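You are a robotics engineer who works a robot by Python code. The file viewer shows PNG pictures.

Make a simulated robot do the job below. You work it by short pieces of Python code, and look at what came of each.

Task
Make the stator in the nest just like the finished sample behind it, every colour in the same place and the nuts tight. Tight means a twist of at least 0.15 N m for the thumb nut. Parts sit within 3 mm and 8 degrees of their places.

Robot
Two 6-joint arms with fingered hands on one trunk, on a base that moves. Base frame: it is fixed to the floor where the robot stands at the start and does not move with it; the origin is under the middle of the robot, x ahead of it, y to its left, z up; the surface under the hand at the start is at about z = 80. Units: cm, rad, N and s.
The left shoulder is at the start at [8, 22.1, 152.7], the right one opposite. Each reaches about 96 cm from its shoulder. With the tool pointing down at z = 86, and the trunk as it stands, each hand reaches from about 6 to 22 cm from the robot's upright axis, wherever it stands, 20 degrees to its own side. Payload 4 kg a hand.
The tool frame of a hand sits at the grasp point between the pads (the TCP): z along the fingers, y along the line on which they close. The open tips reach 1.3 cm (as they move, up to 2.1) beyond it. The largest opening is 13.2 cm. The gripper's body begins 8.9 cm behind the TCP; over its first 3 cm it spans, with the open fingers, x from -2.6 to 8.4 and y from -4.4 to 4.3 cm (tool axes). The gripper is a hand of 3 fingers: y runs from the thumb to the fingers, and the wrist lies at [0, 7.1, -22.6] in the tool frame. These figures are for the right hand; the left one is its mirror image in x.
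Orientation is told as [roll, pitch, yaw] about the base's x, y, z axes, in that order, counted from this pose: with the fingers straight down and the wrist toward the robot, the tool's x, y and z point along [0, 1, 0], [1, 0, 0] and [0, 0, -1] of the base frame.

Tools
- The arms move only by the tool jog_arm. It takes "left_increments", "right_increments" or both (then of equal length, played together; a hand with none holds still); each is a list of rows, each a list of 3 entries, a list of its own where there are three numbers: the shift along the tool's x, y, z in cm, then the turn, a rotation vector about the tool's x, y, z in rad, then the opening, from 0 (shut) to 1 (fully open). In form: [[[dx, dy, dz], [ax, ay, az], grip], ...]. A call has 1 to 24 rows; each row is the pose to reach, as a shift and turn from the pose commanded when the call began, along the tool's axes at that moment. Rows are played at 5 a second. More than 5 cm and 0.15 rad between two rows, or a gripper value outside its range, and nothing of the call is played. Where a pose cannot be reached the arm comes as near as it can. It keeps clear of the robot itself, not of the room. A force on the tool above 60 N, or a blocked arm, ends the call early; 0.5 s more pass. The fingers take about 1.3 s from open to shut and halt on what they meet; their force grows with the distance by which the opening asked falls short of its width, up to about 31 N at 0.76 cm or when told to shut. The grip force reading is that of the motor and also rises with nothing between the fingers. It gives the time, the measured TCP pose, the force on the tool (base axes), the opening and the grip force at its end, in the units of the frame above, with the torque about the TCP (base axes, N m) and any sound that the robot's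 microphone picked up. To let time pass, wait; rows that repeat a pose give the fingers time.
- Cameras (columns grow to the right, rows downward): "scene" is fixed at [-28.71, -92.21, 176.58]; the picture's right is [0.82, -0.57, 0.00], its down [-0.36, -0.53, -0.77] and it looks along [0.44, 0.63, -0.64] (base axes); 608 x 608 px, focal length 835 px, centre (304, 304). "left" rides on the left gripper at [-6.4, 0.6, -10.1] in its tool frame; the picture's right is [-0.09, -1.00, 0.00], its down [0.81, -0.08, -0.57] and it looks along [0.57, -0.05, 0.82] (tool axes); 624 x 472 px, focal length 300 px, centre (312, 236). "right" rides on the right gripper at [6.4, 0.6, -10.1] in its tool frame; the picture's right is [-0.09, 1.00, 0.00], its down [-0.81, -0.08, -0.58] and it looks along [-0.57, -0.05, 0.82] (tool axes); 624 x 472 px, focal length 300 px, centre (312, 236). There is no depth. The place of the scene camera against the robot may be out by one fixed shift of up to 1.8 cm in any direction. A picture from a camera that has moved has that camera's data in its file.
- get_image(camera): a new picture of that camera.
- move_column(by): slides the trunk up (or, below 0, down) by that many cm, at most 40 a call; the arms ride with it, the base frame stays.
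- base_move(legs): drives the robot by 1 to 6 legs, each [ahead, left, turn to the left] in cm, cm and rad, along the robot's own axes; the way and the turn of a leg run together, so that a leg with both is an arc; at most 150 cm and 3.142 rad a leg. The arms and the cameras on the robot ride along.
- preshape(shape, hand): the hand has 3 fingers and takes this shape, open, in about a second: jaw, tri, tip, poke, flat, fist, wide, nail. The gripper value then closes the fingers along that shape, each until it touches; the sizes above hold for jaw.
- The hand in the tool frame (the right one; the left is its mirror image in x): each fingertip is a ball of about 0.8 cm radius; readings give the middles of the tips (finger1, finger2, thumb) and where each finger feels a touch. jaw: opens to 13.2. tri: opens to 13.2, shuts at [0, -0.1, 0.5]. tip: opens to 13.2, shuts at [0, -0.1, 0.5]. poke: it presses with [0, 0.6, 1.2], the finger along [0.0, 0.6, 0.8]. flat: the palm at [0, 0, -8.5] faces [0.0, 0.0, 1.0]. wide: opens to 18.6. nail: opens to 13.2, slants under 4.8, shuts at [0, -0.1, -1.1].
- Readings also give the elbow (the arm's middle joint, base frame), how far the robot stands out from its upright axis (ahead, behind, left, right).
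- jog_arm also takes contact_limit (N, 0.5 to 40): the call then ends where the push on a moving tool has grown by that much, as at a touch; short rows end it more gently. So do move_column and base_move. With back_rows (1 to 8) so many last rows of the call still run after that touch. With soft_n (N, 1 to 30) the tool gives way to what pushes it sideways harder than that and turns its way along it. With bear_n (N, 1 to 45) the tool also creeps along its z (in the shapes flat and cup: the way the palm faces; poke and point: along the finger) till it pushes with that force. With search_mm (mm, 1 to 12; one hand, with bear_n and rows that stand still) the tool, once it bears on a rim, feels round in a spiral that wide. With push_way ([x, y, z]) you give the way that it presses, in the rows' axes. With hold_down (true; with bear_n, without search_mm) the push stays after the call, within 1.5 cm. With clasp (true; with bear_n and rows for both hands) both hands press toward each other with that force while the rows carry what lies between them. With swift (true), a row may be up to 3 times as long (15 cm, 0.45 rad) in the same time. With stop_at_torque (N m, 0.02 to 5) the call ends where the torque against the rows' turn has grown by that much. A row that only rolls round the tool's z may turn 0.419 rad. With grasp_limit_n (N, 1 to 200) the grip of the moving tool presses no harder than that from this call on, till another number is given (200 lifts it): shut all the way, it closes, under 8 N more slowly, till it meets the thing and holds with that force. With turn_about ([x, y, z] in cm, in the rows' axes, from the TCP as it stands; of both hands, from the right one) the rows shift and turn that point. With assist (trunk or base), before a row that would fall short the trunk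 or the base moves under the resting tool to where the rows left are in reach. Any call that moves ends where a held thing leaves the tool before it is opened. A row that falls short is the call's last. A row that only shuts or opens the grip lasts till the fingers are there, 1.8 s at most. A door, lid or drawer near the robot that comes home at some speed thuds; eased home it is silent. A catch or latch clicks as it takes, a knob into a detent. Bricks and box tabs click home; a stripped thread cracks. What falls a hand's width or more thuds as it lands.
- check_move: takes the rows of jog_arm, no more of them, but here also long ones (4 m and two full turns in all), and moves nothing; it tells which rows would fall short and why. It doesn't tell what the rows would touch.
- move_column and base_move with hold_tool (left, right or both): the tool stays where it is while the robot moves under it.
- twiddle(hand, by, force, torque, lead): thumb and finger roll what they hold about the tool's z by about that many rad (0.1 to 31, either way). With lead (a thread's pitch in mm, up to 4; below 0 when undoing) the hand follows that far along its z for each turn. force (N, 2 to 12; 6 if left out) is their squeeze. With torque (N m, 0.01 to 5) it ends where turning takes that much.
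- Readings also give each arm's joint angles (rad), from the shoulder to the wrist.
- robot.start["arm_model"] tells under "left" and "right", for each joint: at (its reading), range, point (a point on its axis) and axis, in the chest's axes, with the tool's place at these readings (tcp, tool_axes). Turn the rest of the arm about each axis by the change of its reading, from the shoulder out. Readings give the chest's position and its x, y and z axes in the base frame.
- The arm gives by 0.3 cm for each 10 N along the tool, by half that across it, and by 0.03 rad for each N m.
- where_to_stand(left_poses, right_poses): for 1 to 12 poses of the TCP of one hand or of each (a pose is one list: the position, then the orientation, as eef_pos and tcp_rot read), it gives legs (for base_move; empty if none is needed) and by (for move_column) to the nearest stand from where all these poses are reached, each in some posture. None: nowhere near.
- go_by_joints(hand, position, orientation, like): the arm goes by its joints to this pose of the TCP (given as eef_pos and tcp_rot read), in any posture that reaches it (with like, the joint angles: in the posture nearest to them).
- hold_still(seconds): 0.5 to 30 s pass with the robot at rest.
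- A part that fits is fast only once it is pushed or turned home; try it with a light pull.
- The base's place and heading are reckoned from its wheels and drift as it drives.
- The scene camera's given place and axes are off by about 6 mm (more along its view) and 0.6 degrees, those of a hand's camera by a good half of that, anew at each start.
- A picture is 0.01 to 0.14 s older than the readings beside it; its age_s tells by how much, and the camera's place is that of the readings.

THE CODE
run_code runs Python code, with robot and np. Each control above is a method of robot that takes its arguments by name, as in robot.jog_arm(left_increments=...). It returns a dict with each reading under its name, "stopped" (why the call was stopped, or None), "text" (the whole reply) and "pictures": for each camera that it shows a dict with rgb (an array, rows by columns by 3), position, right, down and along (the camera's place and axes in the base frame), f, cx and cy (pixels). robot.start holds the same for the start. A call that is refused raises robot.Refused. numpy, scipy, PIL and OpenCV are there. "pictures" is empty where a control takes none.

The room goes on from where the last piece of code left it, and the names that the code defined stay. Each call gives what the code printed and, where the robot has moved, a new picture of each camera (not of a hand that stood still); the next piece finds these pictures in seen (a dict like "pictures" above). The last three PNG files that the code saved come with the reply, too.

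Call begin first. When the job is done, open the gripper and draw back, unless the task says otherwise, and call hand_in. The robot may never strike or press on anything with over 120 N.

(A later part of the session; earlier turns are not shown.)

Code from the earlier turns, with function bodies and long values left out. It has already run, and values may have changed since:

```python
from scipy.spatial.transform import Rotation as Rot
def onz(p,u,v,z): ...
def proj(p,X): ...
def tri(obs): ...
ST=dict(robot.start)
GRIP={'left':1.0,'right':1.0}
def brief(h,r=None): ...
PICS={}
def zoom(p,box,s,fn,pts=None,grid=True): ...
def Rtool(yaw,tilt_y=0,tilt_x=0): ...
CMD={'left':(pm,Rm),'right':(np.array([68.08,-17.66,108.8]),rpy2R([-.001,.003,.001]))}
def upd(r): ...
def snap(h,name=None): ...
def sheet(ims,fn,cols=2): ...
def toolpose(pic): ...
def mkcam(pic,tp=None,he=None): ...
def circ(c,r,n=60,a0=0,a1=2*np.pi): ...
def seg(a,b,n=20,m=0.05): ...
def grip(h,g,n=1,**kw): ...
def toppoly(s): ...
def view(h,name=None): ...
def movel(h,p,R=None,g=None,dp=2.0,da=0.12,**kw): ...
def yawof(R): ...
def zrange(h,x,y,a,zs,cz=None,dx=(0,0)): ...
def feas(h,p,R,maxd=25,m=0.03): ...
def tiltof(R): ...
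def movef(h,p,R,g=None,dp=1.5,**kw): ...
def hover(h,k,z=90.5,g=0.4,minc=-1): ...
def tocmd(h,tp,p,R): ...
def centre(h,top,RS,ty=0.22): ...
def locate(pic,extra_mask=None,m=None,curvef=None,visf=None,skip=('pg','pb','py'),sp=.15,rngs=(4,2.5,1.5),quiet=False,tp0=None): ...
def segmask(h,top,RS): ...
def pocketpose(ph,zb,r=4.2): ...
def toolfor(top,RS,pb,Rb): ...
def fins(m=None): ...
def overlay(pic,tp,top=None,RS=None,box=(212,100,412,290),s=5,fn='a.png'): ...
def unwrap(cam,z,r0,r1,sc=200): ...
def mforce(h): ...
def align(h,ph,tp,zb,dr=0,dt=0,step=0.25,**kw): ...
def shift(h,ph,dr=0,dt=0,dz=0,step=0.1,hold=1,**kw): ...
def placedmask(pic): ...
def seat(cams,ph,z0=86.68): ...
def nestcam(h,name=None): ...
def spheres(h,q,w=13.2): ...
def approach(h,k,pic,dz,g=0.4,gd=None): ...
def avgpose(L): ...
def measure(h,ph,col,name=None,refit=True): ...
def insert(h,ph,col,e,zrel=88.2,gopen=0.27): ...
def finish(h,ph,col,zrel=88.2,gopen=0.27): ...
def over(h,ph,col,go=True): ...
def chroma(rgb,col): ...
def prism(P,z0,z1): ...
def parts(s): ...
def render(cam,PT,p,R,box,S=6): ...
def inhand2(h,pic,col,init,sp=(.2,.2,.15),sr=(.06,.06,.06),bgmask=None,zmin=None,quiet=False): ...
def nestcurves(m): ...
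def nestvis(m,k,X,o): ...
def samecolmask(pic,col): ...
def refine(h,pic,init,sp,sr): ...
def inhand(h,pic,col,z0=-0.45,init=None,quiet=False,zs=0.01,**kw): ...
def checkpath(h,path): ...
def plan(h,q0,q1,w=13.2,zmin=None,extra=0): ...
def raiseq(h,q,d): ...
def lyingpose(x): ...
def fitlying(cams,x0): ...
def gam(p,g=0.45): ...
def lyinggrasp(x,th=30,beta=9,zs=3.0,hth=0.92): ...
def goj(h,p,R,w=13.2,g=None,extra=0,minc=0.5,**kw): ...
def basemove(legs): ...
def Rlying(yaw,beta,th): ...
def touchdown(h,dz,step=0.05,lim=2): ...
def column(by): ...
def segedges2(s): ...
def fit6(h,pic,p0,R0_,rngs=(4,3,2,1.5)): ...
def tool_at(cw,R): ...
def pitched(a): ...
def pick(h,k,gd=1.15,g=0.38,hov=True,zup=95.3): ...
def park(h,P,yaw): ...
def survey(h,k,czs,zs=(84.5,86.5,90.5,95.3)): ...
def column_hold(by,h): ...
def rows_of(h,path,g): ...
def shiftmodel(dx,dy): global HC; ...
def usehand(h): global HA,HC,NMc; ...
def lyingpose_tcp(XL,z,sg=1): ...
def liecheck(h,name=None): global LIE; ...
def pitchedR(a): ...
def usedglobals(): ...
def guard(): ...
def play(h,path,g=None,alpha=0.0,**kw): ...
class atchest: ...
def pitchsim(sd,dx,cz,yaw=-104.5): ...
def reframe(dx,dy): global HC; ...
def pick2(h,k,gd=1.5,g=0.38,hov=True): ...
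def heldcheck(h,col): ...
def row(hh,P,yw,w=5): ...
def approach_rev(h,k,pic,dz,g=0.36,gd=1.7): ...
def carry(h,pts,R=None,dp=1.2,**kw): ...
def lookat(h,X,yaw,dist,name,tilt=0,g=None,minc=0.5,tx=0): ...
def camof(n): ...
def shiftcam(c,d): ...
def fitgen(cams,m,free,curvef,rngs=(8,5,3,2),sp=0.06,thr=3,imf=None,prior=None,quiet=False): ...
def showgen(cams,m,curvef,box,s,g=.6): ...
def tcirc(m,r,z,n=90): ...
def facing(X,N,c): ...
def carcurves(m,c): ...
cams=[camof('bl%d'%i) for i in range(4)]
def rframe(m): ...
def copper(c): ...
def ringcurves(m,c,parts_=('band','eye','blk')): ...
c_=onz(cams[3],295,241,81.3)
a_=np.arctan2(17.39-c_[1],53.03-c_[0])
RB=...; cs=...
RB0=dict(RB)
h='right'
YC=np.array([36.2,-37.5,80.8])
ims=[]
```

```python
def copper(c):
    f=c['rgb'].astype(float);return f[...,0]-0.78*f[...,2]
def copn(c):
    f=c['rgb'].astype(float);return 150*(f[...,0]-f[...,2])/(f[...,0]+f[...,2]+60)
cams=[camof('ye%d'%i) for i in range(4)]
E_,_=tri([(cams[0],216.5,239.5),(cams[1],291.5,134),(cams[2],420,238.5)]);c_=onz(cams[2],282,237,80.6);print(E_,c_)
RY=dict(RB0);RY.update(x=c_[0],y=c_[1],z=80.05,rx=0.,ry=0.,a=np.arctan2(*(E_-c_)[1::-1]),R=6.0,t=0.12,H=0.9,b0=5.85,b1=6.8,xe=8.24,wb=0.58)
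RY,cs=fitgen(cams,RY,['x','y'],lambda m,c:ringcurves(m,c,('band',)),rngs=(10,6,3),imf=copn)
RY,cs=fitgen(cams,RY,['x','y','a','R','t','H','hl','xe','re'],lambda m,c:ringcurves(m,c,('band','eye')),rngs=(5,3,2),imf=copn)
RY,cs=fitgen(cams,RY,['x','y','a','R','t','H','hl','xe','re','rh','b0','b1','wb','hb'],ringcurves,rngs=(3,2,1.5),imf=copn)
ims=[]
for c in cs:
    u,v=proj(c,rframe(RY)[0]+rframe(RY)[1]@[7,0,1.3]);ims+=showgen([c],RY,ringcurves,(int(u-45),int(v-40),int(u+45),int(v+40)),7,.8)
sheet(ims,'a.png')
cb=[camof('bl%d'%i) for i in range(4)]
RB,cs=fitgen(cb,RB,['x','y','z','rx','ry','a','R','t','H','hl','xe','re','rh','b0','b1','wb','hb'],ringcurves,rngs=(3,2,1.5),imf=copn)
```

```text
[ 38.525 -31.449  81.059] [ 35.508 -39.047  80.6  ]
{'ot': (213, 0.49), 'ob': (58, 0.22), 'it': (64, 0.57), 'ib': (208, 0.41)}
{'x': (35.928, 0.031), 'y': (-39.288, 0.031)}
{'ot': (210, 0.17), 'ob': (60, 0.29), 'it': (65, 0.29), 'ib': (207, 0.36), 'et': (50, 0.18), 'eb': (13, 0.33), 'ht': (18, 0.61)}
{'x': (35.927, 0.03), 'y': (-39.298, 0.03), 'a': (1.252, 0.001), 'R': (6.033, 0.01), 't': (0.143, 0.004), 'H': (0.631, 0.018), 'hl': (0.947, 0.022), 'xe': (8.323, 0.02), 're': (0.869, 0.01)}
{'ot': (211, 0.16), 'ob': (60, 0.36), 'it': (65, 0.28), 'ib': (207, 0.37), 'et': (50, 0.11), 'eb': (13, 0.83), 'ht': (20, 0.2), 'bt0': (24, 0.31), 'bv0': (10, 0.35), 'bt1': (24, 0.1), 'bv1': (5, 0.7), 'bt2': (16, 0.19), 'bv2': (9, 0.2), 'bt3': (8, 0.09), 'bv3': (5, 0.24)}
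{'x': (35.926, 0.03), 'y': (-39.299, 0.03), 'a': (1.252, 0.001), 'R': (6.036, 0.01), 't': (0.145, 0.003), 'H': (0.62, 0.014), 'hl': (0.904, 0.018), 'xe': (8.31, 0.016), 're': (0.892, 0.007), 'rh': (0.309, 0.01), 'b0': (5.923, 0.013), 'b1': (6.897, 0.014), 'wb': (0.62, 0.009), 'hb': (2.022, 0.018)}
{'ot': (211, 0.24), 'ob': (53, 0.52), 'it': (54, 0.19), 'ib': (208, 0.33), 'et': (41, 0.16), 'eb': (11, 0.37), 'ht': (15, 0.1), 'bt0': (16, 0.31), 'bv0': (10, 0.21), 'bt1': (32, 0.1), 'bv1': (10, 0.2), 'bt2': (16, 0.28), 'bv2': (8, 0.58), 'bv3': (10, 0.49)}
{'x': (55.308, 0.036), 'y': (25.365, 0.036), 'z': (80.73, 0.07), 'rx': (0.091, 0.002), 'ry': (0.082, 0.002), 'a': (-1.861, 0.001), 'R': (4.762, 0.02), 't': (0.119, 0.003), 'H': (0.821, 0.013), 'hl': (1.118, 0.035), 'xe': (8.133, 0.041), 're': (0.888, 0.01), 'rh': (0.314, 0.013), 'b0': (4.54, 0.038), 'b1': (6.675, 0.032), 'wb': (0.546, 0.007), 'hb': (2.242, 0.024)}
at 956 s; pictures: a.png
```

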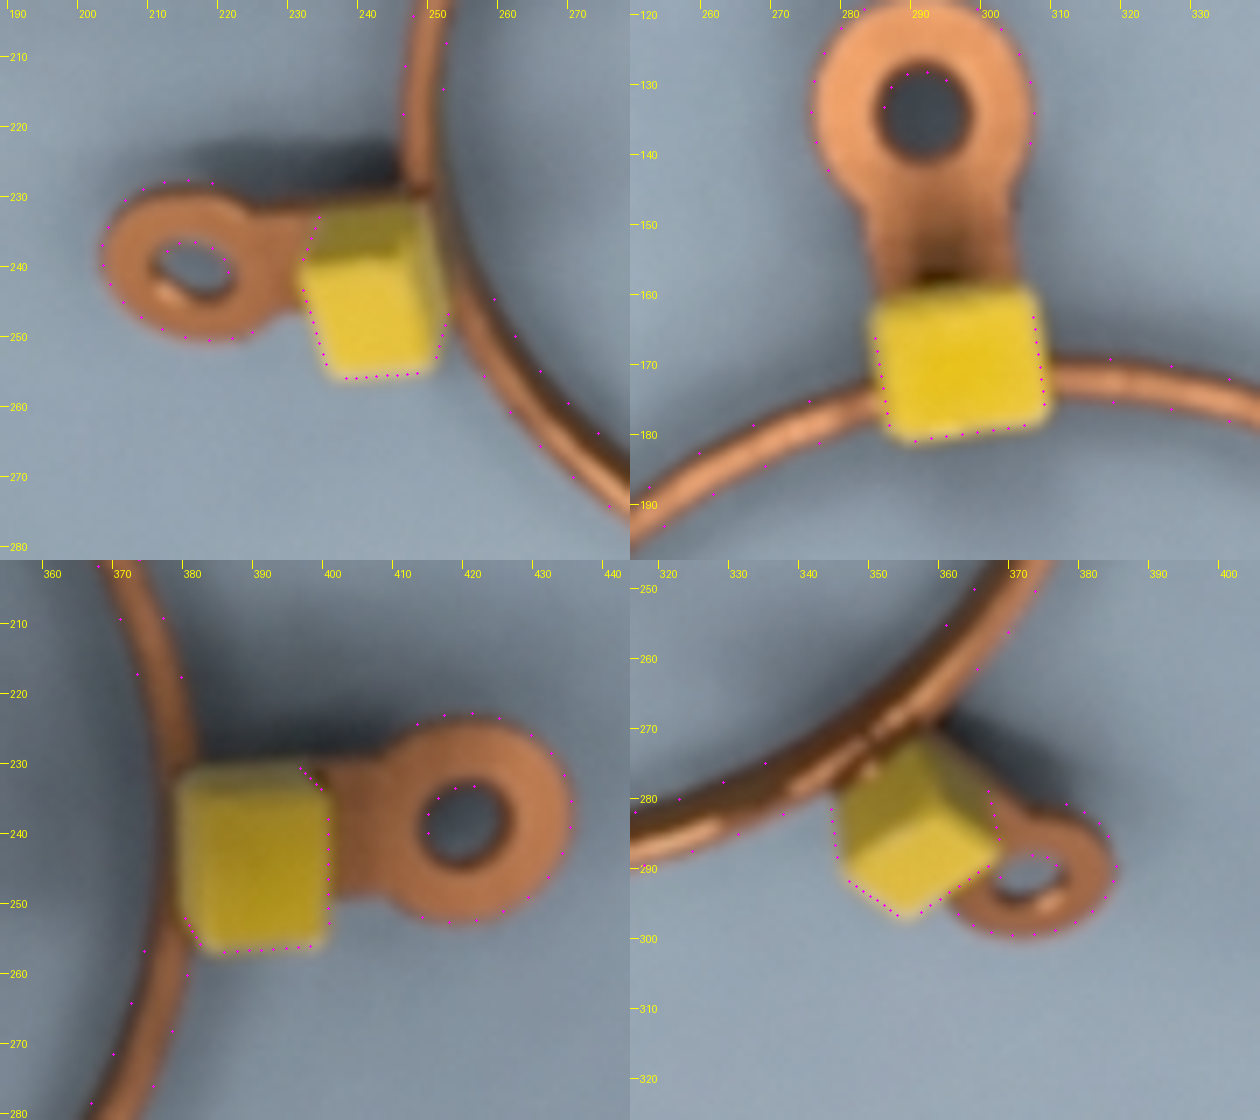

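```python
RV=Rtool(0)
def vcam(p):
    c=mkcam(p,(np.zeros(3),RV));c['mask']=p['mask'];return c
def ringfit1(cam,m,free=('x','y','a'),rngs=(6,4,2.5,1.5),prior=None,parts_=('band','eye','blk'),quiet=False):
    mm,cs=fitgen([cam],m,list(free),lambda m,c:ringcurves(m,c,parts_),rngs=rngs,imf=copn,sp=1e-3,prior=prior,quiet=quiet);return mm
def totool(m,tp):
    """ring model from base frame to the virtual tool frame"""
    P,R=rframe(m);T=RV@tp[1].T;return setframe(m,T@(P-tp[0]),T@R)
def fromtool(m,tp):
    P,R=rframe(m);T=tp[1]@RV.T;return setframe(m,T@P+tp[0],T@R)
def setframe(m,P,R):
    z=R[:,2];ax=np.cross([0,0,1],z);s=np.linalg.norm(ax);rv=ax/(s+1e-12)*np.arctan2(s,z[2]);Q=Rot.from_rotvec(rv).as_matrix().T@R
    mm=dict(m);mm.update(x=P[0],y=P[1],z=P[2],rx=rv[0],ry=rv[1],a=np.arctan2(Q[1,0],Q[0,0]));return mm
def rtxt(m): return 'c %.2f %.2f %.2f tilt %.1f %.1f a %.1f'%(m['x'],m['y'],m['z'],np.degrees(m['rx']),np.degrees(m['ry']),np.degrees(m['a']))
def blockgrasp(m,zf,dz=0):
    P,R=rframe(m);r=((m['b0']-.8)+(m['b1']+.53))/2
    return P+R@[r,0,zf+.47+dz],R@RV
RY['t']=0.14
P,R=blockgrasp(RY,1.65,4);print(P,yawof(R),zrange(h,P[0],P[1],yawof(R),(82,83,86)))
goj(h,P,R,g=0.1,w=2)
p,cam=view(h);RY=ringfit1(cam,RY);print(rtxt(RY),'| in tool',rtxt(totool(RY,toolpose(p))))
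pc,Rc=tocmd(h,toolpose(p),*blockgrasp(RY,1.65,1.6));movel(h,pc,Rc,dp=0.6,contact_limit=3)
p,cam=view(h);RY=ringfit1(cam,RY);print(rtxt(RY),'| in tool',rtxt(totool(RY,toolpose(p))))
showgen([cam],RY,ringcurves,(40,60,420,340),3,.8)[0].save('a.png')
```

```text
[ 37.89  -33.339  86.17 ] 71.75486160578203 nnn
{'ot': (32, 0.51), 'ob': (17, 0.23), 'it': (17, 0.27), 'ib': (31, 1.26), 'et': (2, 0.28), 'eb': (6, 0.31), 'ht': (4, 0.49), 'bt0': (8, 0.05), 'bv1': (5, 0.98), 'bt3': (8, 0.05), 'bv3': (5, 0.05)}
{'x': (35.917, 0.006), 'y': (-39.443, 0.005), 'a': (1.25, 0.002)}
c 35.92 -39.44 80.05 tilt 0.0 0.0 a 71.6 | in tool c -6.53 -0.02 -6.19 tilt -0.0 -0.1 a 0.1
{'ot': (36, 0.26), 'ob': (17, 0.51), 'it': (17, 0.21), 'ib': (27, 1.45), 'bt0': (8, 0.13), 'bt1': (3, 0.74), 'bt3': (8, 0.17), 'bv3': (5, 0.09)}
{'x': (35.903, 0.005), 'y': (-39.332, 0.005), 'a': (1.255, 0.002)}
c 35.90 -39.33 80.05 tilt 0.0 0.0 a 71.9 | in tool c -6.14 0.00 -3.70 tilt -0.1 0.4 a -0.1
at 960 s; pictures: scene, right, a.png
```

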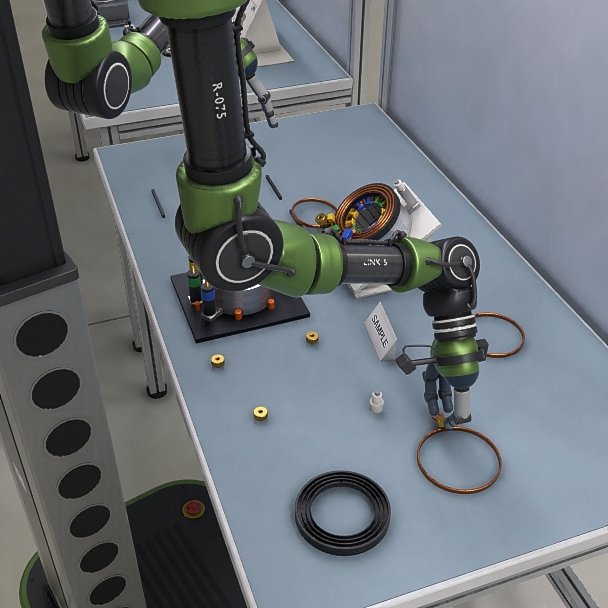

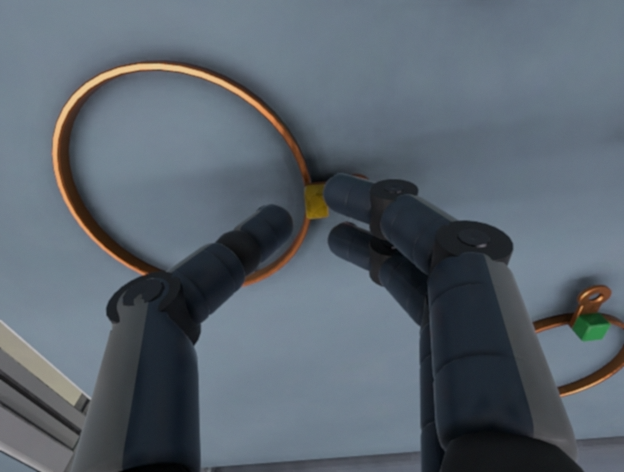

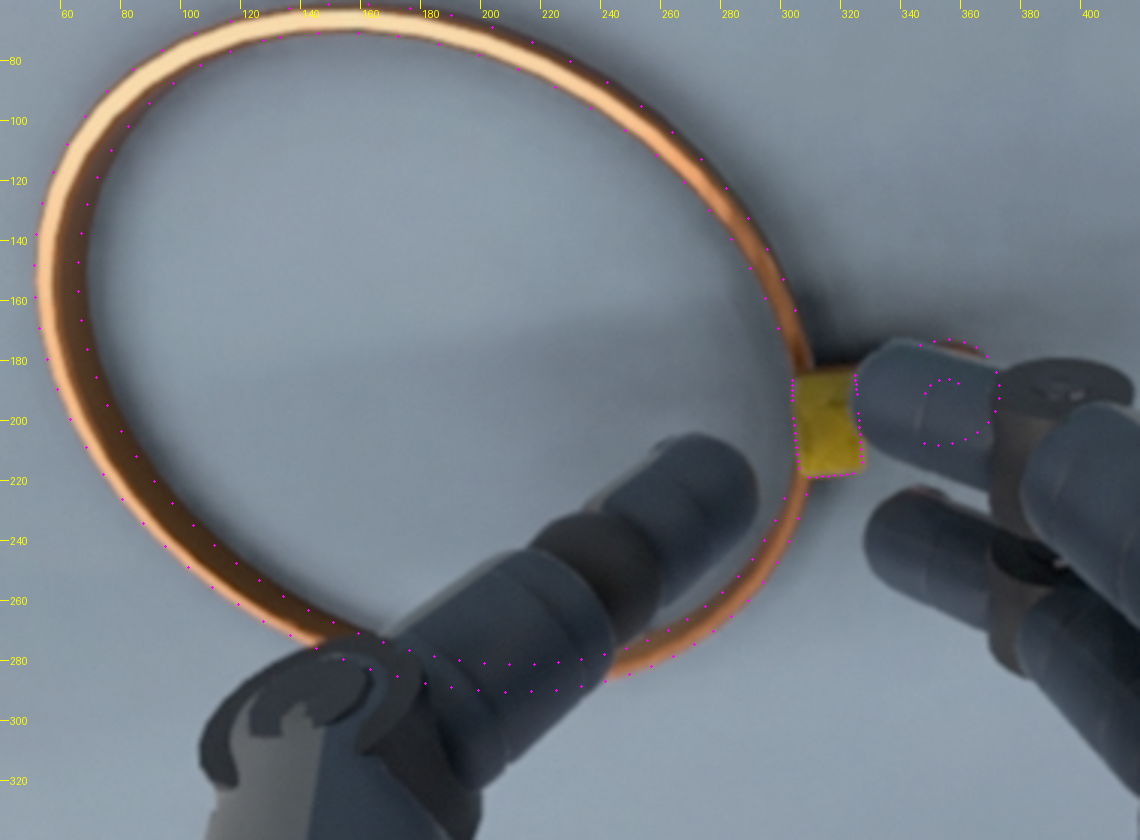

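```python
PICS['ye4']=p
pc,Rc=tocmd(h,toolpose(p),*blockgrasp(RY,1.65,0));r=movel(h,pc,Rc,dp=0.2,contact_limit=2.5);brief(h)
p,cam=view(h,'ye5');RY=ringfit1(cam,RY);M0=totool(RY,toolpose(p));print(rtxt(RY),'| in tool',rtxt(M0))
im0=showgen([cam],RY,ringcurves,(250,160,390,270),5,.6)[0]
r=grip(h,0.0,grasp_limit_n=14,n=2);brief(h);print(r.get(h+'_touch'),ST[h+'_fingertips'])
p,cam=view(h,'ye6');M1=ringfit1(vcam(p),M0,('x','y','z','rx','ry','a'),prior=dict(z=.1,rx=.02,ry=.02));print(rtxt(M1))
im1=showgen([vcam(p)],M1,ringcurves,(250,160,390,270),5,.6)[0];sheet([im0,im1],'a.png')
```

```text
right t 962.0 pos [37.9, -33.33, 82.3] rpy [-0.2  0.2 72. ] F [0.4, -0.6, 1.9] M [0.02, -0.03, 0.04] w 1.3 gf 0.1 stop None
{'ot': (12, 0.27), 'ob': (17, 0.53), 'it': (17, 0.85), 'ib': (11, 0.5), 'bt0': (8, 0.23), 'bt3': (3, 0.37)}
{'x': (36.124, 0.007), 'y': (-39.389, 0.008), 'a': (1.279, 0.002)}
c 36.12 -39.39 80.05 tilt 0.0 0.0 a 73.3 | in tool c -6.35 -0.16 -2.17 tilt 0.2 -0.2 a 1.3
right t 963.3 pos [37.9, -33.36, 82.08] rpy [-0.2  0.2 72. ] F [0.0, 0.7, 0.6] M [-0.01, 0.0, 0.02] w 0.61 gf 14.2 stop None
[[0.65, 0.76, 0.45], [-0.67, 0.78, 0.38], [-0.05, -0.28, 0.32]] [[1.24, 0.87, 0.42], [-1.12, 0.89, 0.48], [0.04, -1.04, 0.27]]
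{'ot': (35, 0.22), 'ob': (17, 0.77), 'it': (18, 0.11), 'ib': (14, 0.73), 'bt0': (3, 0.03), 'bv3': (4, 0.22)}
{'x': (-6.255, 0.008), 'y': (-0.072, 0.005), 'z': (-2.098, 0.012), 'rx': (0.004, 0.003), 'ry': (0.003, 0.002), 'a': (-0.002, 0.003)}
c -6.26 -0.07 -2.10 tilt 0.2 0.2 a -0.1
at 963 s; pictures: scene, right, a.png
```

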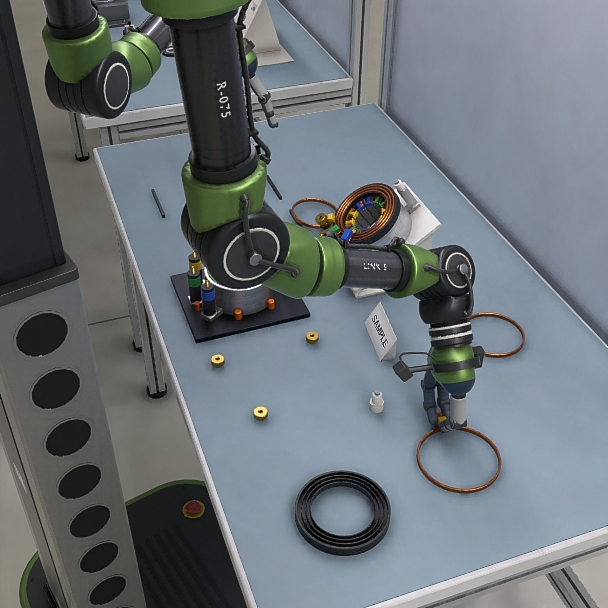

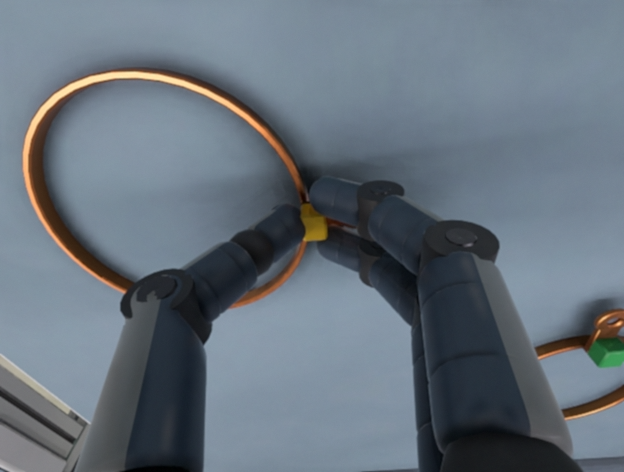

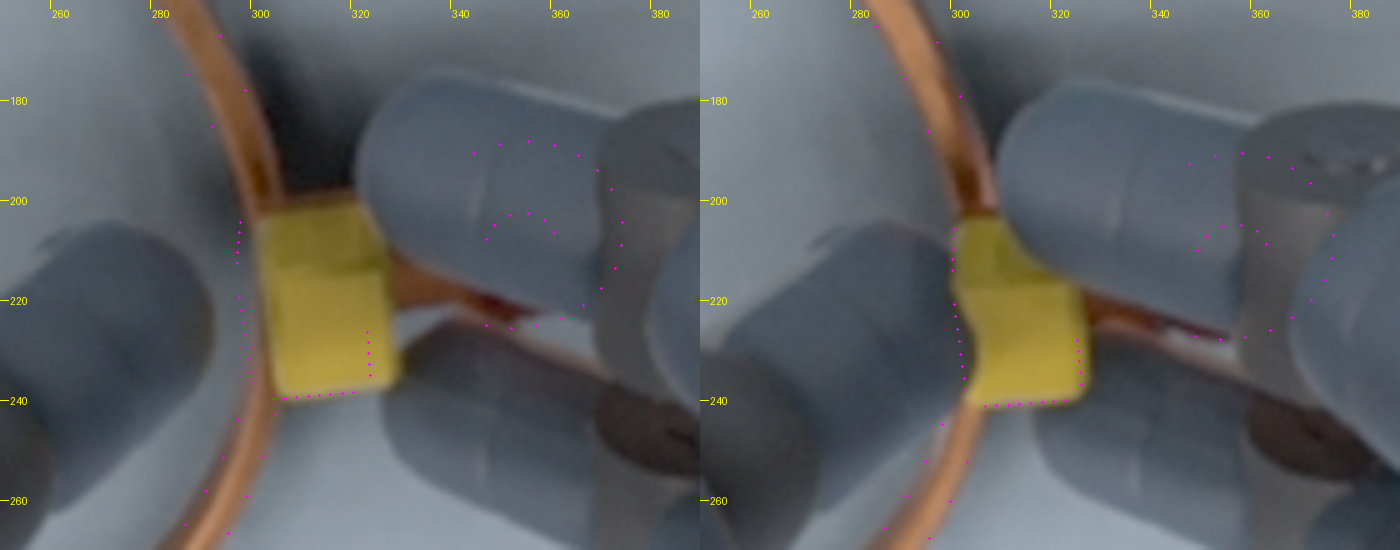

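```python
def ringheld(h,M,name=None,big=False,rngs=(8,5,3,2,1.5),quiet=True):
    p,cam=view(h,name);vc=vcam(p)
    M=ringfit1(vc,M,('x','y','z','rx','ry','a'),rngs=rngs,prior=dict(x=.3,y=.3,z=.15,rx=.05,ry=.08,a=.03),quiet=quiet)
    P,R=rframe(M);print('t',ST['t'],rtxt(M),'| block',(P+R@[(M['b0']+M['b1'])/2,0,1.6]).round(2),'| w',ST[h+'_grip_width'],'Fz',mforce(h)[2])
    return M,vc
movel(h,CMD[h][0]+[0,0,0.7],dp=0.1)
M1,vc=ringheld(h,M1)
r=upd(robot.hold_still(seconds=4));print(r.get(h+'_touch'),ST[h+'_fingertips'],mforce(h))
M1,vc=ringheld(h,M1,'ye7',quiet=False)
showgen([vc],M1,ringcurves,(10,50,390,330),3,.8)[0].save('a.png')
```

```text
t 965.4 c -6.18 0.13 -2.41 tilt 2.1 0.2 a 0.3 | block [ 0.24  0.11 -0.84] | w 0.56 Fz 1.71
[[0.59, 0.59, 0.25], [-0.73, 0.79, 0.48], [-0.05, -0.32, 0.31]] [[1.19, 0.53, 0.29], [-1.12, 0.89, 0.48], [-0.04, -0.94, 0.25]] [-0.07 -0.03 -0.74]
{'ot': (31, 0.13), 'ob': (18, 1.27), 'it': (18, 0.14), 'ib': (11, 1.78), 'bt0': (2, 0.67)}
{'x': (-6.108, 0.01), 'y': (0.352, 0.005), 'z': (-2.281, 0.014), 'rx': (0.085, 0.003), 'ry': (-0.036, 0.002), 'a': (0.026, 0.005)}
t 969.4 c -6.11 0.35 -2.28 tilt 4.8 -2.1 a 1.5 | block [ 0.24  0.37 -0.44] | w 0.55 Fz -0.74
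at 969 s; pictures: scene, right, a.png
```

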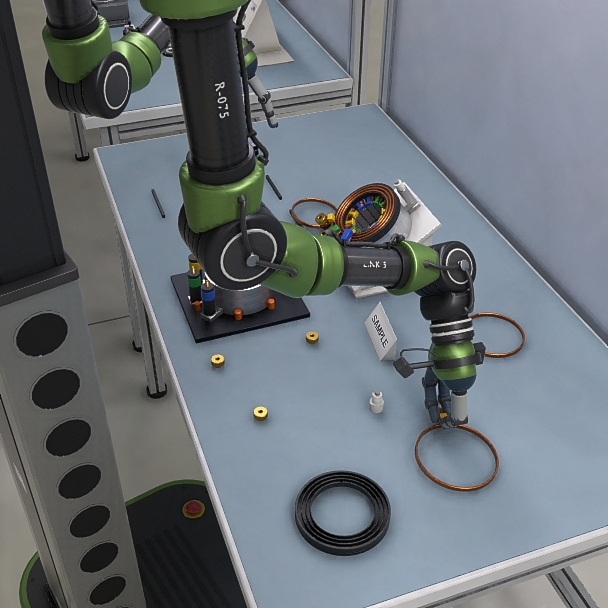

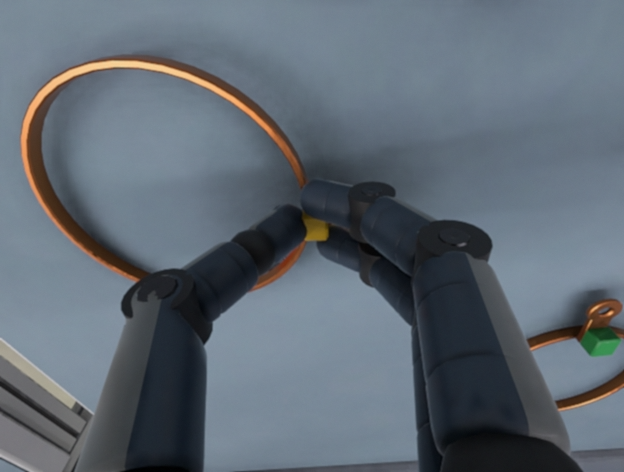

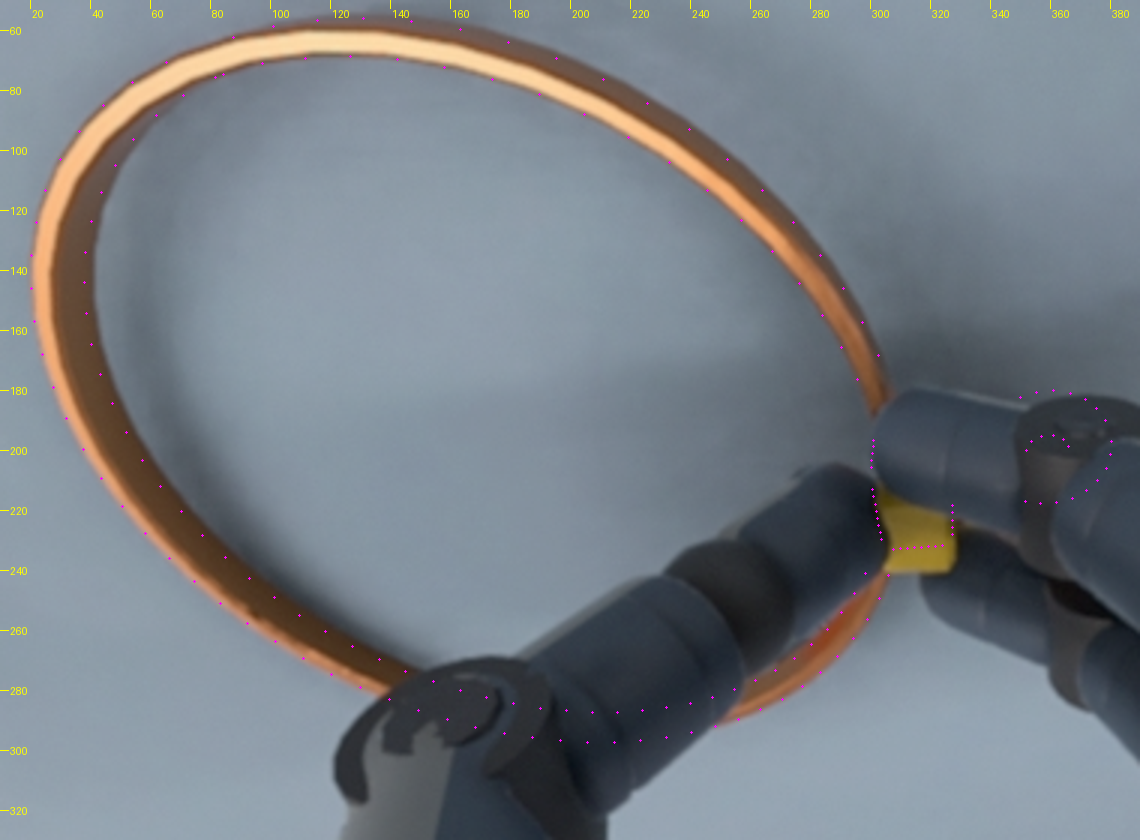

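```python
def ringcurves(m,c,parts_=('band','eye','blk')):
    P,R=rframe(m);o=R.T@(c['position']-P);cv={};Z=np.array([0,0,1.])
    def add(k,X,T,pl,vis): cv[k]=(X@R.T+P,T@R.T,pl,vis)
    def hid(X,mg=.2):
        d=o-X;hit=np.zeros(len(X),bool)
        for zz in np.linspace(m['hl']-.2,m['hb'],6):
            Y=X+d*((zz-X[:,2])/d[:,2])[:,None];hit|=(zz>X[:,2]+.01)&(Y[:,0]>m['b0']-mg)&(Y[:,0]<m['b1']+mg)&(np.abs(Y[:,1])<m['wb']+mg)
        return hit
    def sil(r,z0,z1,rc,sg,n,cx=0):
        """silhouette of a ring face with rounded corners; sg=+1 outer, -1 inner"""
        X,T=circ((cx,0,0),r-sg*rc,n);N=np.c_[T[:,1],-T[:,0],T[:,2]]*sg
        d=o-X-Z*(z0+z1)/2;nn=np.cross(T,d);nn/=np.linalg.norm(nn,axis=1)[:,None];nn*=np.sign((nn*N).sum(1))[:,None]
        top=nn[:,2]>0;X=X+Z*np.where(top,z1-rc,z0+rc)[:,None]+nn*rc
        return X,T,top
    if 'band' in parts_:
        for k,sg in(('o',1),('i',-1)):
            X,T,top=sil(m['R']+sg*m['t'],0,m['H'],m['rc'],sg,90);v=~hid(X)&~((X[:,0]>0)&(np.abs(X[:,1])<1.0))
            add(k+'t',X,T,sg,v&top);add(k+'b',X,T,sg,v&~top)
    if 'eye' in parts_:
        X,T,top=sil(m['re'],m['hl']-m['tl'],m['hl'],.04,1,30,m['xe']);add('e',X,T,1,(X[:,0]>m['xe']-.4)&~hid(X,.1))
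        X,T,top=sil(m['rh'],m['hl']-m['tl'],m['hl'],.04,-1,12,m['xe']);add('h',X,T,-1,top&~hid(X,.1))
    if 'blk' in parts_:
        e=0.04
        C=np.array([[m['b0'],-m['wb']],[m['b1'],-m['wb']],[m['b1'],m['wb']],[m['b0'],m['wb']]]);Ns=np.array([[0,-1],[1,0],[0,1],[-1,0]])
        fc=[(o[:2]-C[i])@Ns[i]>0 for i in range(4)]
        for i in range(4):
            X,T=seg(np.r_[C[i],m['hb']],np.r_[C[(i+1)%4],m['hb']],8,.18);add('bt%d'%i,X,T,None,np.full(8,not fc[i]))
            X,T=seg(np.r_[C[i],m['hl']],np.r_[C[i],m['hb']],5,.2);add('bv%d'%i,X,T,None,np.full(5,fc[i]!=fc[i-1] and np.hypot(*(o[:2]-C[i]))>4))
    return cv
def copper(c):
    f=c['rgb'].astype(float);return np.minimum(f[...,0]-0.85*f[...,2],48)*2
cams=[camof('ye%d'%i) for i in range(6)]
for imf in(copper,copn):
    m=dict(RY);m.update(x=35.92,y=-39.32,a=1.253,H=0.85,rc=.08,hl=1.0,z=80.0)
    m,cs=fitgen(cams,m,['x','y','z','a','R','t','H','rc','hl','xe','re','rh','b0','b1','wb','hb'],ringcurves,rngs=(4,3,2,2),imf=imf,prior=dict(rc=.03))
    if imf is copper: RY=m;cs_=cs
    mb=dict(RB);mb.update(rc=.08)
    mb,cs=fitgen(cb,mb,['x','y','z','rx','ry','a','R','t','H','rc','hl','xe','re','rh','b0','b1','wb','hb'],ringcurves,rngs=(3,2,2),imf=imf,prior=dict(rc=.03))
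showgen([cs_[5]],RY,ringcurves,(10,50,390,330),3.5,.8)[0].save('a.png')
```

```text
{'ot': (323, 0.14), 'ob': (121, 0.84), 'it': (120, 0.41), 'ib': (324, 0.49), 'e': (80, 0.14), 'h': (21, 0.15), 'bt0': (35, 0.34), 'bv0': (10, 0.55), 'bt1': (27, 0.11), 'bv1': (5, 0.86), 'bt2': (16, 0.25), 'bv2': (9, 0.2), 'bt3': (20, 0.17), 'bv3': (10, 0.21)}
{'x': (35.943, 0.025), 'y': (-39.283, 0.027), 'z': (80.199, 0.055), 'a': (1.252, 0.001), 'R': (5.99, 0.017), 't': (0.165, 0.003), 'H': (0.734, 0.036), 'rc': (0.119, 0.028), 'hl': (1.017, 0.025), 'xe': (8.229, 0.026), 're': (0.923, 0.008), 'rh': (0.297, 0.012), 'b0': (5.863, 0.018), 'b1': (6.835, 0.022), 'wb': (0.618, 0.01), 'hb': (2.024, 0.027)}
{'ot': (270, 0.15), 'ob': (66, 0.48), 'it': (67, 0.2), 'ib': (267, 0.46), 'e': (66, 0.18), 'h': (15, 0.09), 'bt0': (16, 0.28), 'bv0': (10, 0.18), 'bt1': (32, 0.11), 'bv1': (10, 0.17), 'bt2': (16, 0.24), 'bv2': (10, 0.68), 'bv3': (10, 0.64)}
{'x': (55.314, 0.036), 'y': (25.363, 0.036), 'z': (80.762, 0.071), 'rx': (0.09, 0.002), 'ry': (0.078, 0.002), 'a': (-1.862, 0.001), 'R': (4.763, 0.02), 't': (0.133, 0.004), 'H': (0.791, 0.028), 'rc': (0.073, 0.026), 'hl': (1.155, 0.038), 'xe': (8.115, 0.042), 're': (0.907, 0.01), 'rh': (0.321, 0.015), 'b0': (4.544, 0.043), 'b1': (6.682, 0.033), 'wb': (0.547, 0.009), 'hb': (2.205, 0.031)}
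{'ot': (327, 0.2), 'ob': (121, 0.36), 'it': (121, 0.28), 'ib': (324, 0.4), 'e': (79, 0.15), 'h': (21, 0.23), 'bt0': (35, 0.21), 'bv0': (10, 0.43), 'bt1': (27, 0.09), 'bv1': (5, 0.76), 'bt2': (16, 0.18), 'bv2': (10, 0.24), 'bt3': (20, 0.12), 'bv3': (10, 0.19)}
{'x': (35.937, 0.025), 'y': (-39.281, 0.027), 'z': (80.217, 0.055), 'a': (1.252, 0.001), 'R': (5.981, 0.017), 't': (0.147, 0.003), 'H': (0.652, 0.036), 'rc': (0.105, 0.027), 'hl': (0.942, 0.025), 'xe': (8.235, 0.026), 're': (0.881, 0.008), 'rh': (0.311, 0.013), 'b0': (5.867, 0.018), 'b1': (6.839, 0.022), 'wb': (0.615, 0.01), 'hb': (2.015, 0.027)}
{'ot': (270, 0.24), 'ob': (65, 0.47), 'it': (67, 0.22), 'ib': (267, 0.32), 'e': (65, 0.19), 'h': (15, 0.12), 'bt0': (16, 0.32), 'bv0': (10, 0.24), 'bt1': (32, 0.14), 'bv1': (10, 0.18), 'bt2': (16, 0.24), 'bv2': (10, 1.01), 'bv3': (10, 0.57)}
{'x': (55.306, 0.036), 'y': (25.362, 0.036), 'z': (80.745, 0.072), 'rx': (0.091, 0.002), 'ry': (0.082, 0.002), 'a': (-1.861, 0.001), 'R': (4.765, 0.02), 't': (0.125, 0.004), 'H': (0.782, 0.029), 'rc': (0.066, 0.026), 'hl': (1.132, 0.039), 'xe': (8.122, 0.043), 're': (0.896, 0.01), 'rh': (0.308, 0.016), 'b0': (4.542, 0.045), 'b1': (6.674, 0.034), 'wb': (0.547, 0.009), 'hb': (2.228, 0.031)}
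at 969 s; pictures: a.png
```

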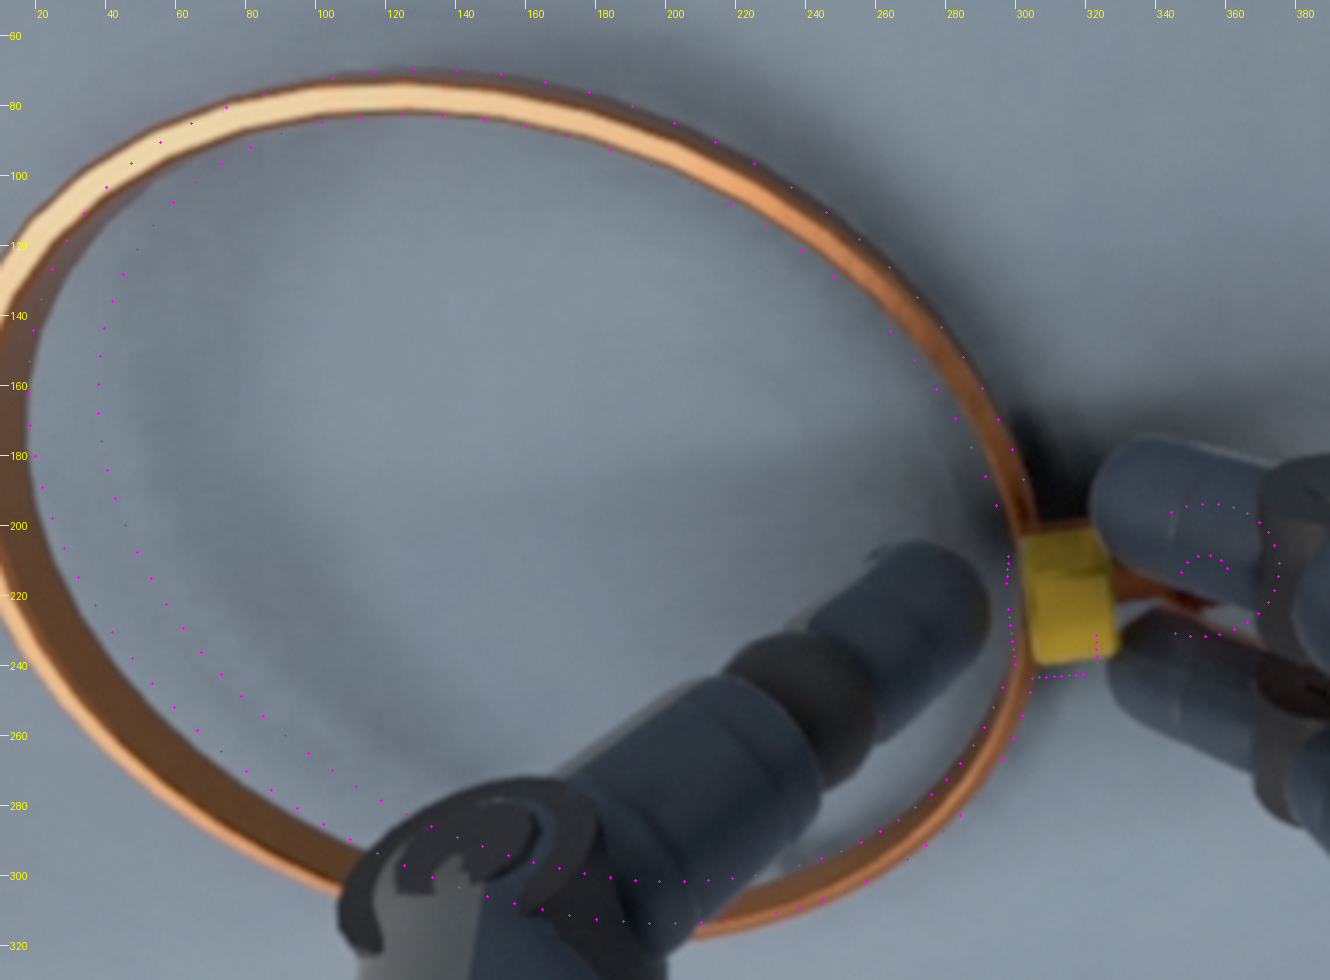

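```python
cams=[camof('ye%d'%i) for i in range(5)]
m=dict(RY);RY,cs=fitgen(cams,m,['x','y','z','a','R','t','H','rc','hl','xe','re','rh','b0','b1','wb','hb'],ringcurves,rngs=(3,2,2),imf=copn,prior=dict(rc=.01))
M1=dict(RY,**{k:M1[k] for k in('x','y','z','rx','ry','a')});M1['z']+=0.15
M1,vc=ringheld(h,M1)
movel(h,CMD[h][0]+[0,0,0.8],dp=0.1)
for i in range(3):
    M1,vc=ringheld(h,M1);r=upd(robot.hold_still(seconds=4));print(r.get(h+'_touch'),ST[h+'_fingertips'],ST[h+'_grip_force'])
M1,vc=ringheld(h,M1,quiet=False)
showgen([vc],M1,ringcurves,(10,40,390,330),3,.8)[0].save('a.png')
```

```text
{'ot': (310, 0.19), 'ob': (99, 0.33), 'it': (99, 0.22), 'ib': (310, 0.38), 'e': (79, 0.15), 'h': (21, 0.22), 'bt0': (32, 0.18), 'bv0': (10, 0.43), 'bt1': (27, 0.08), 'bv1': (5, 0.76), 'bt2': (16, 0.16), 'bv2': (10, 0.24), 'bt3': (16, 0.11), 'bv3': (10, 0.18)}
{'x': (35.915, 0.027), 'y': (-39.28, 0.029), 'z': (80.184, 0.058), 'a': (1.252, 0.001), 'R': (5.99, 0.018), 't': (0.148, 0.003), 'H': (0.671, 0.019), 'rc': (0.121, 0.01), 'hl': (0.952, 0.02), 'xe': (8.247, 0.027), 're': (0.883, 0.008), 'rh': (0.312, 0.013), 'b0': (5.874, 0.02), 'b1': (6.849, 0.023), 'wb': (0.615, 0.01), 'hb': (2.025, 0.022)}
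t 969.4 c -6.05 0.41 -2.22 tilt 5.0 -2.2 a 0.6 | block [ 0.25  0.32 -0.38] | w 0.55 Fz -0.74
t 971.2 c -5.99 0.41 -2.39 tilt 5.9 -3.7 a -2.1 | block [ 0.25 -0.02 -0.41] | w 0.55 Fz -0.74
[[0.6, 0.62, 0.36], [-0.68, 0.88, 0.38], [-0.01, -0.35, 0.19]] [[1.19, 0.53, 0.29], [-1.12, 0.89, 0.48], [-0.04, -0.94, 0.25]] 14.2
t 975.2 c -5.95 0.42 -2.46 tilt 6.3 -4.6 a -2.1 | block [ 0.26 -0.01 -0.39] | w 0.55 Fz -0.89
[[0.62, 0.49, 0.36], [-0.75, 0.75, 0.36], [-0.06, -0.32, 0.14]] [[1.19, 0.53, 0.29], [-1.12, 0.89, 0.48], [-0.04, -0.94, 0.25]] 13.9
t 979.2 c -5.95 0.42 -2.46 tilt 6.4 -4.6 a -2.1 | block [ 0.26 -0.01 -0.39] | w 0.55 Fz -0.84
[[0.57, 0.63, 0.29], [-0.66, 0.71, 0.46], [-0.03, -0.26, 0.19]] [[1.19, 0.53, 0.29], [-1.12, 0.89, 0.48], [-0.04, -0.94, 0.25]] 14.3
{'ot': (39, 0.31), 'ob': (23, 1.3), 'it': (23, 0.14), 'ib': (31, 1.01), 'bt0': (2, 0.12)}
{'x': (-5.943, 0.009), 'y': (0.421, 0.004), 'z': (-2.463, 0.012), 'rx': (0.111, 0.002), 'ry': (-0.081, 0.002), 'a': (-0.036, 0.004)}
t 983.2 c -5.94 0.42 -2.46 tilt 6.4 -4.6 a -2.1 | block [ 0.27 -0.01 -0.39] | w 0.55 Fz -0.89
at 983 s; pictures: scene, right, a.png
```

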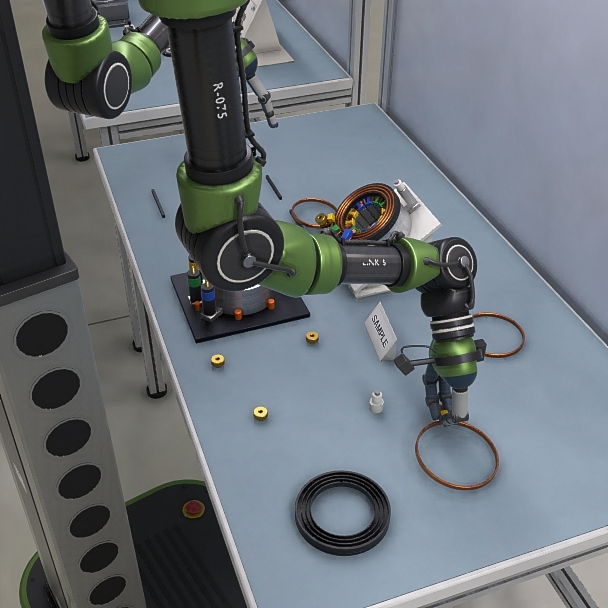

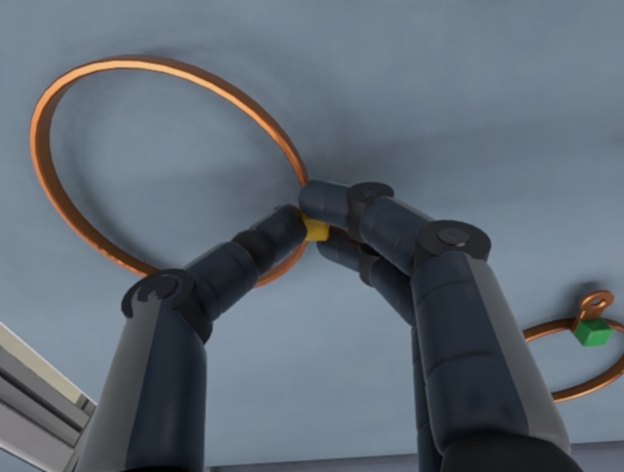

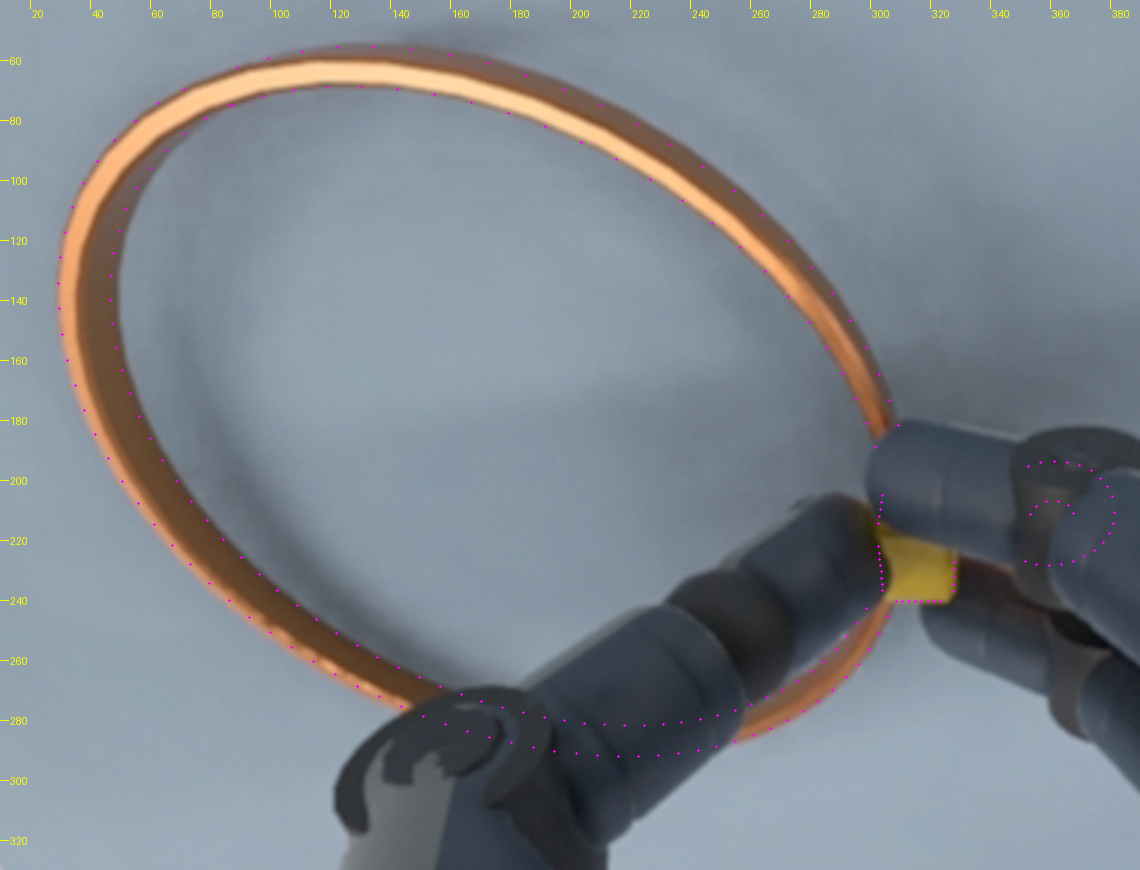

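```python
movel(h,CMD[h][0]+[0,0,1.2],dp=0.1)
for i in range(2):
    M1,vc=ringheld(h,M1);r=upd(robot.hold_still(seconds=4));print(r.get(h+'_touch'),ST[h+'_fingertips'],ST[h+'_grip_force'])
M1,vc=ringheld(h,M1,quiet=False);brief(h)
showgen([vc],M1,ringcurves,(10,40,390,330),3,.8)[0].save('a.png')
```

```text
t 986.0 c -5.95 0.41 -2.47 tilt 6.2 -4.4 a -2.0 | block [ 0.27 -0.01 -0.42] | w 0.55 Fz -0.89
[[0.57, 0.57, 0.3], [-0.63, 0.81, 0.43], [0.08, -0.19, 0.22]] [[1.19, 0.53, 0.29], [-1.12, 0.89, 0.48], [-0.04, -0.94, 0.25]] 14.2
t 990.0 c -5.95 0.41 -2.47 tilt 6.2 -4.4 a -2.0 | block [ 0.27 -0.01 -0.42] | w 0.55 Fz -0.99
[[0.62, 0.6, 0.26], [-0.68, 0.81, 0.42], [-0.04, -0.15, 0.18]] [[1.19, 0.53, 0.29], [-1.12, 0.89, 0.48], [-0.04, -0.94, 0.25]] 14.1
{'ot': (39, 0.15), 'ob': (23, 1.23), 'it': (23, 0.19), 'ib': (32, 1.36), 'bt0': (2, 0.27)}
{'x': (-5.954, 0.009), 'y': (0.41, 0.004), 'z': (-2.468, 0.012), 'rx': (0.106, 0.002), 'ry': (-0.077, 0.002), 'a': (-0.035, 0.006)}
t 994.0 c -5.95 0.41 -2.47 tilt 6.1 -4.4 a -2.0 | block [ 0.26 -0.01 -0.42] | w 0.55 Fz -0.74
right t 994.0 pos [37.99, -33.45, 84.81] rpy [-0.2  0.2 72. ] F [0.0, -0.2, -1.2] M [0.03, -0.01, -0.01] w 0.55 gf 14.1 stop None
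at 994 s; pictures: scene, right, a.png
```

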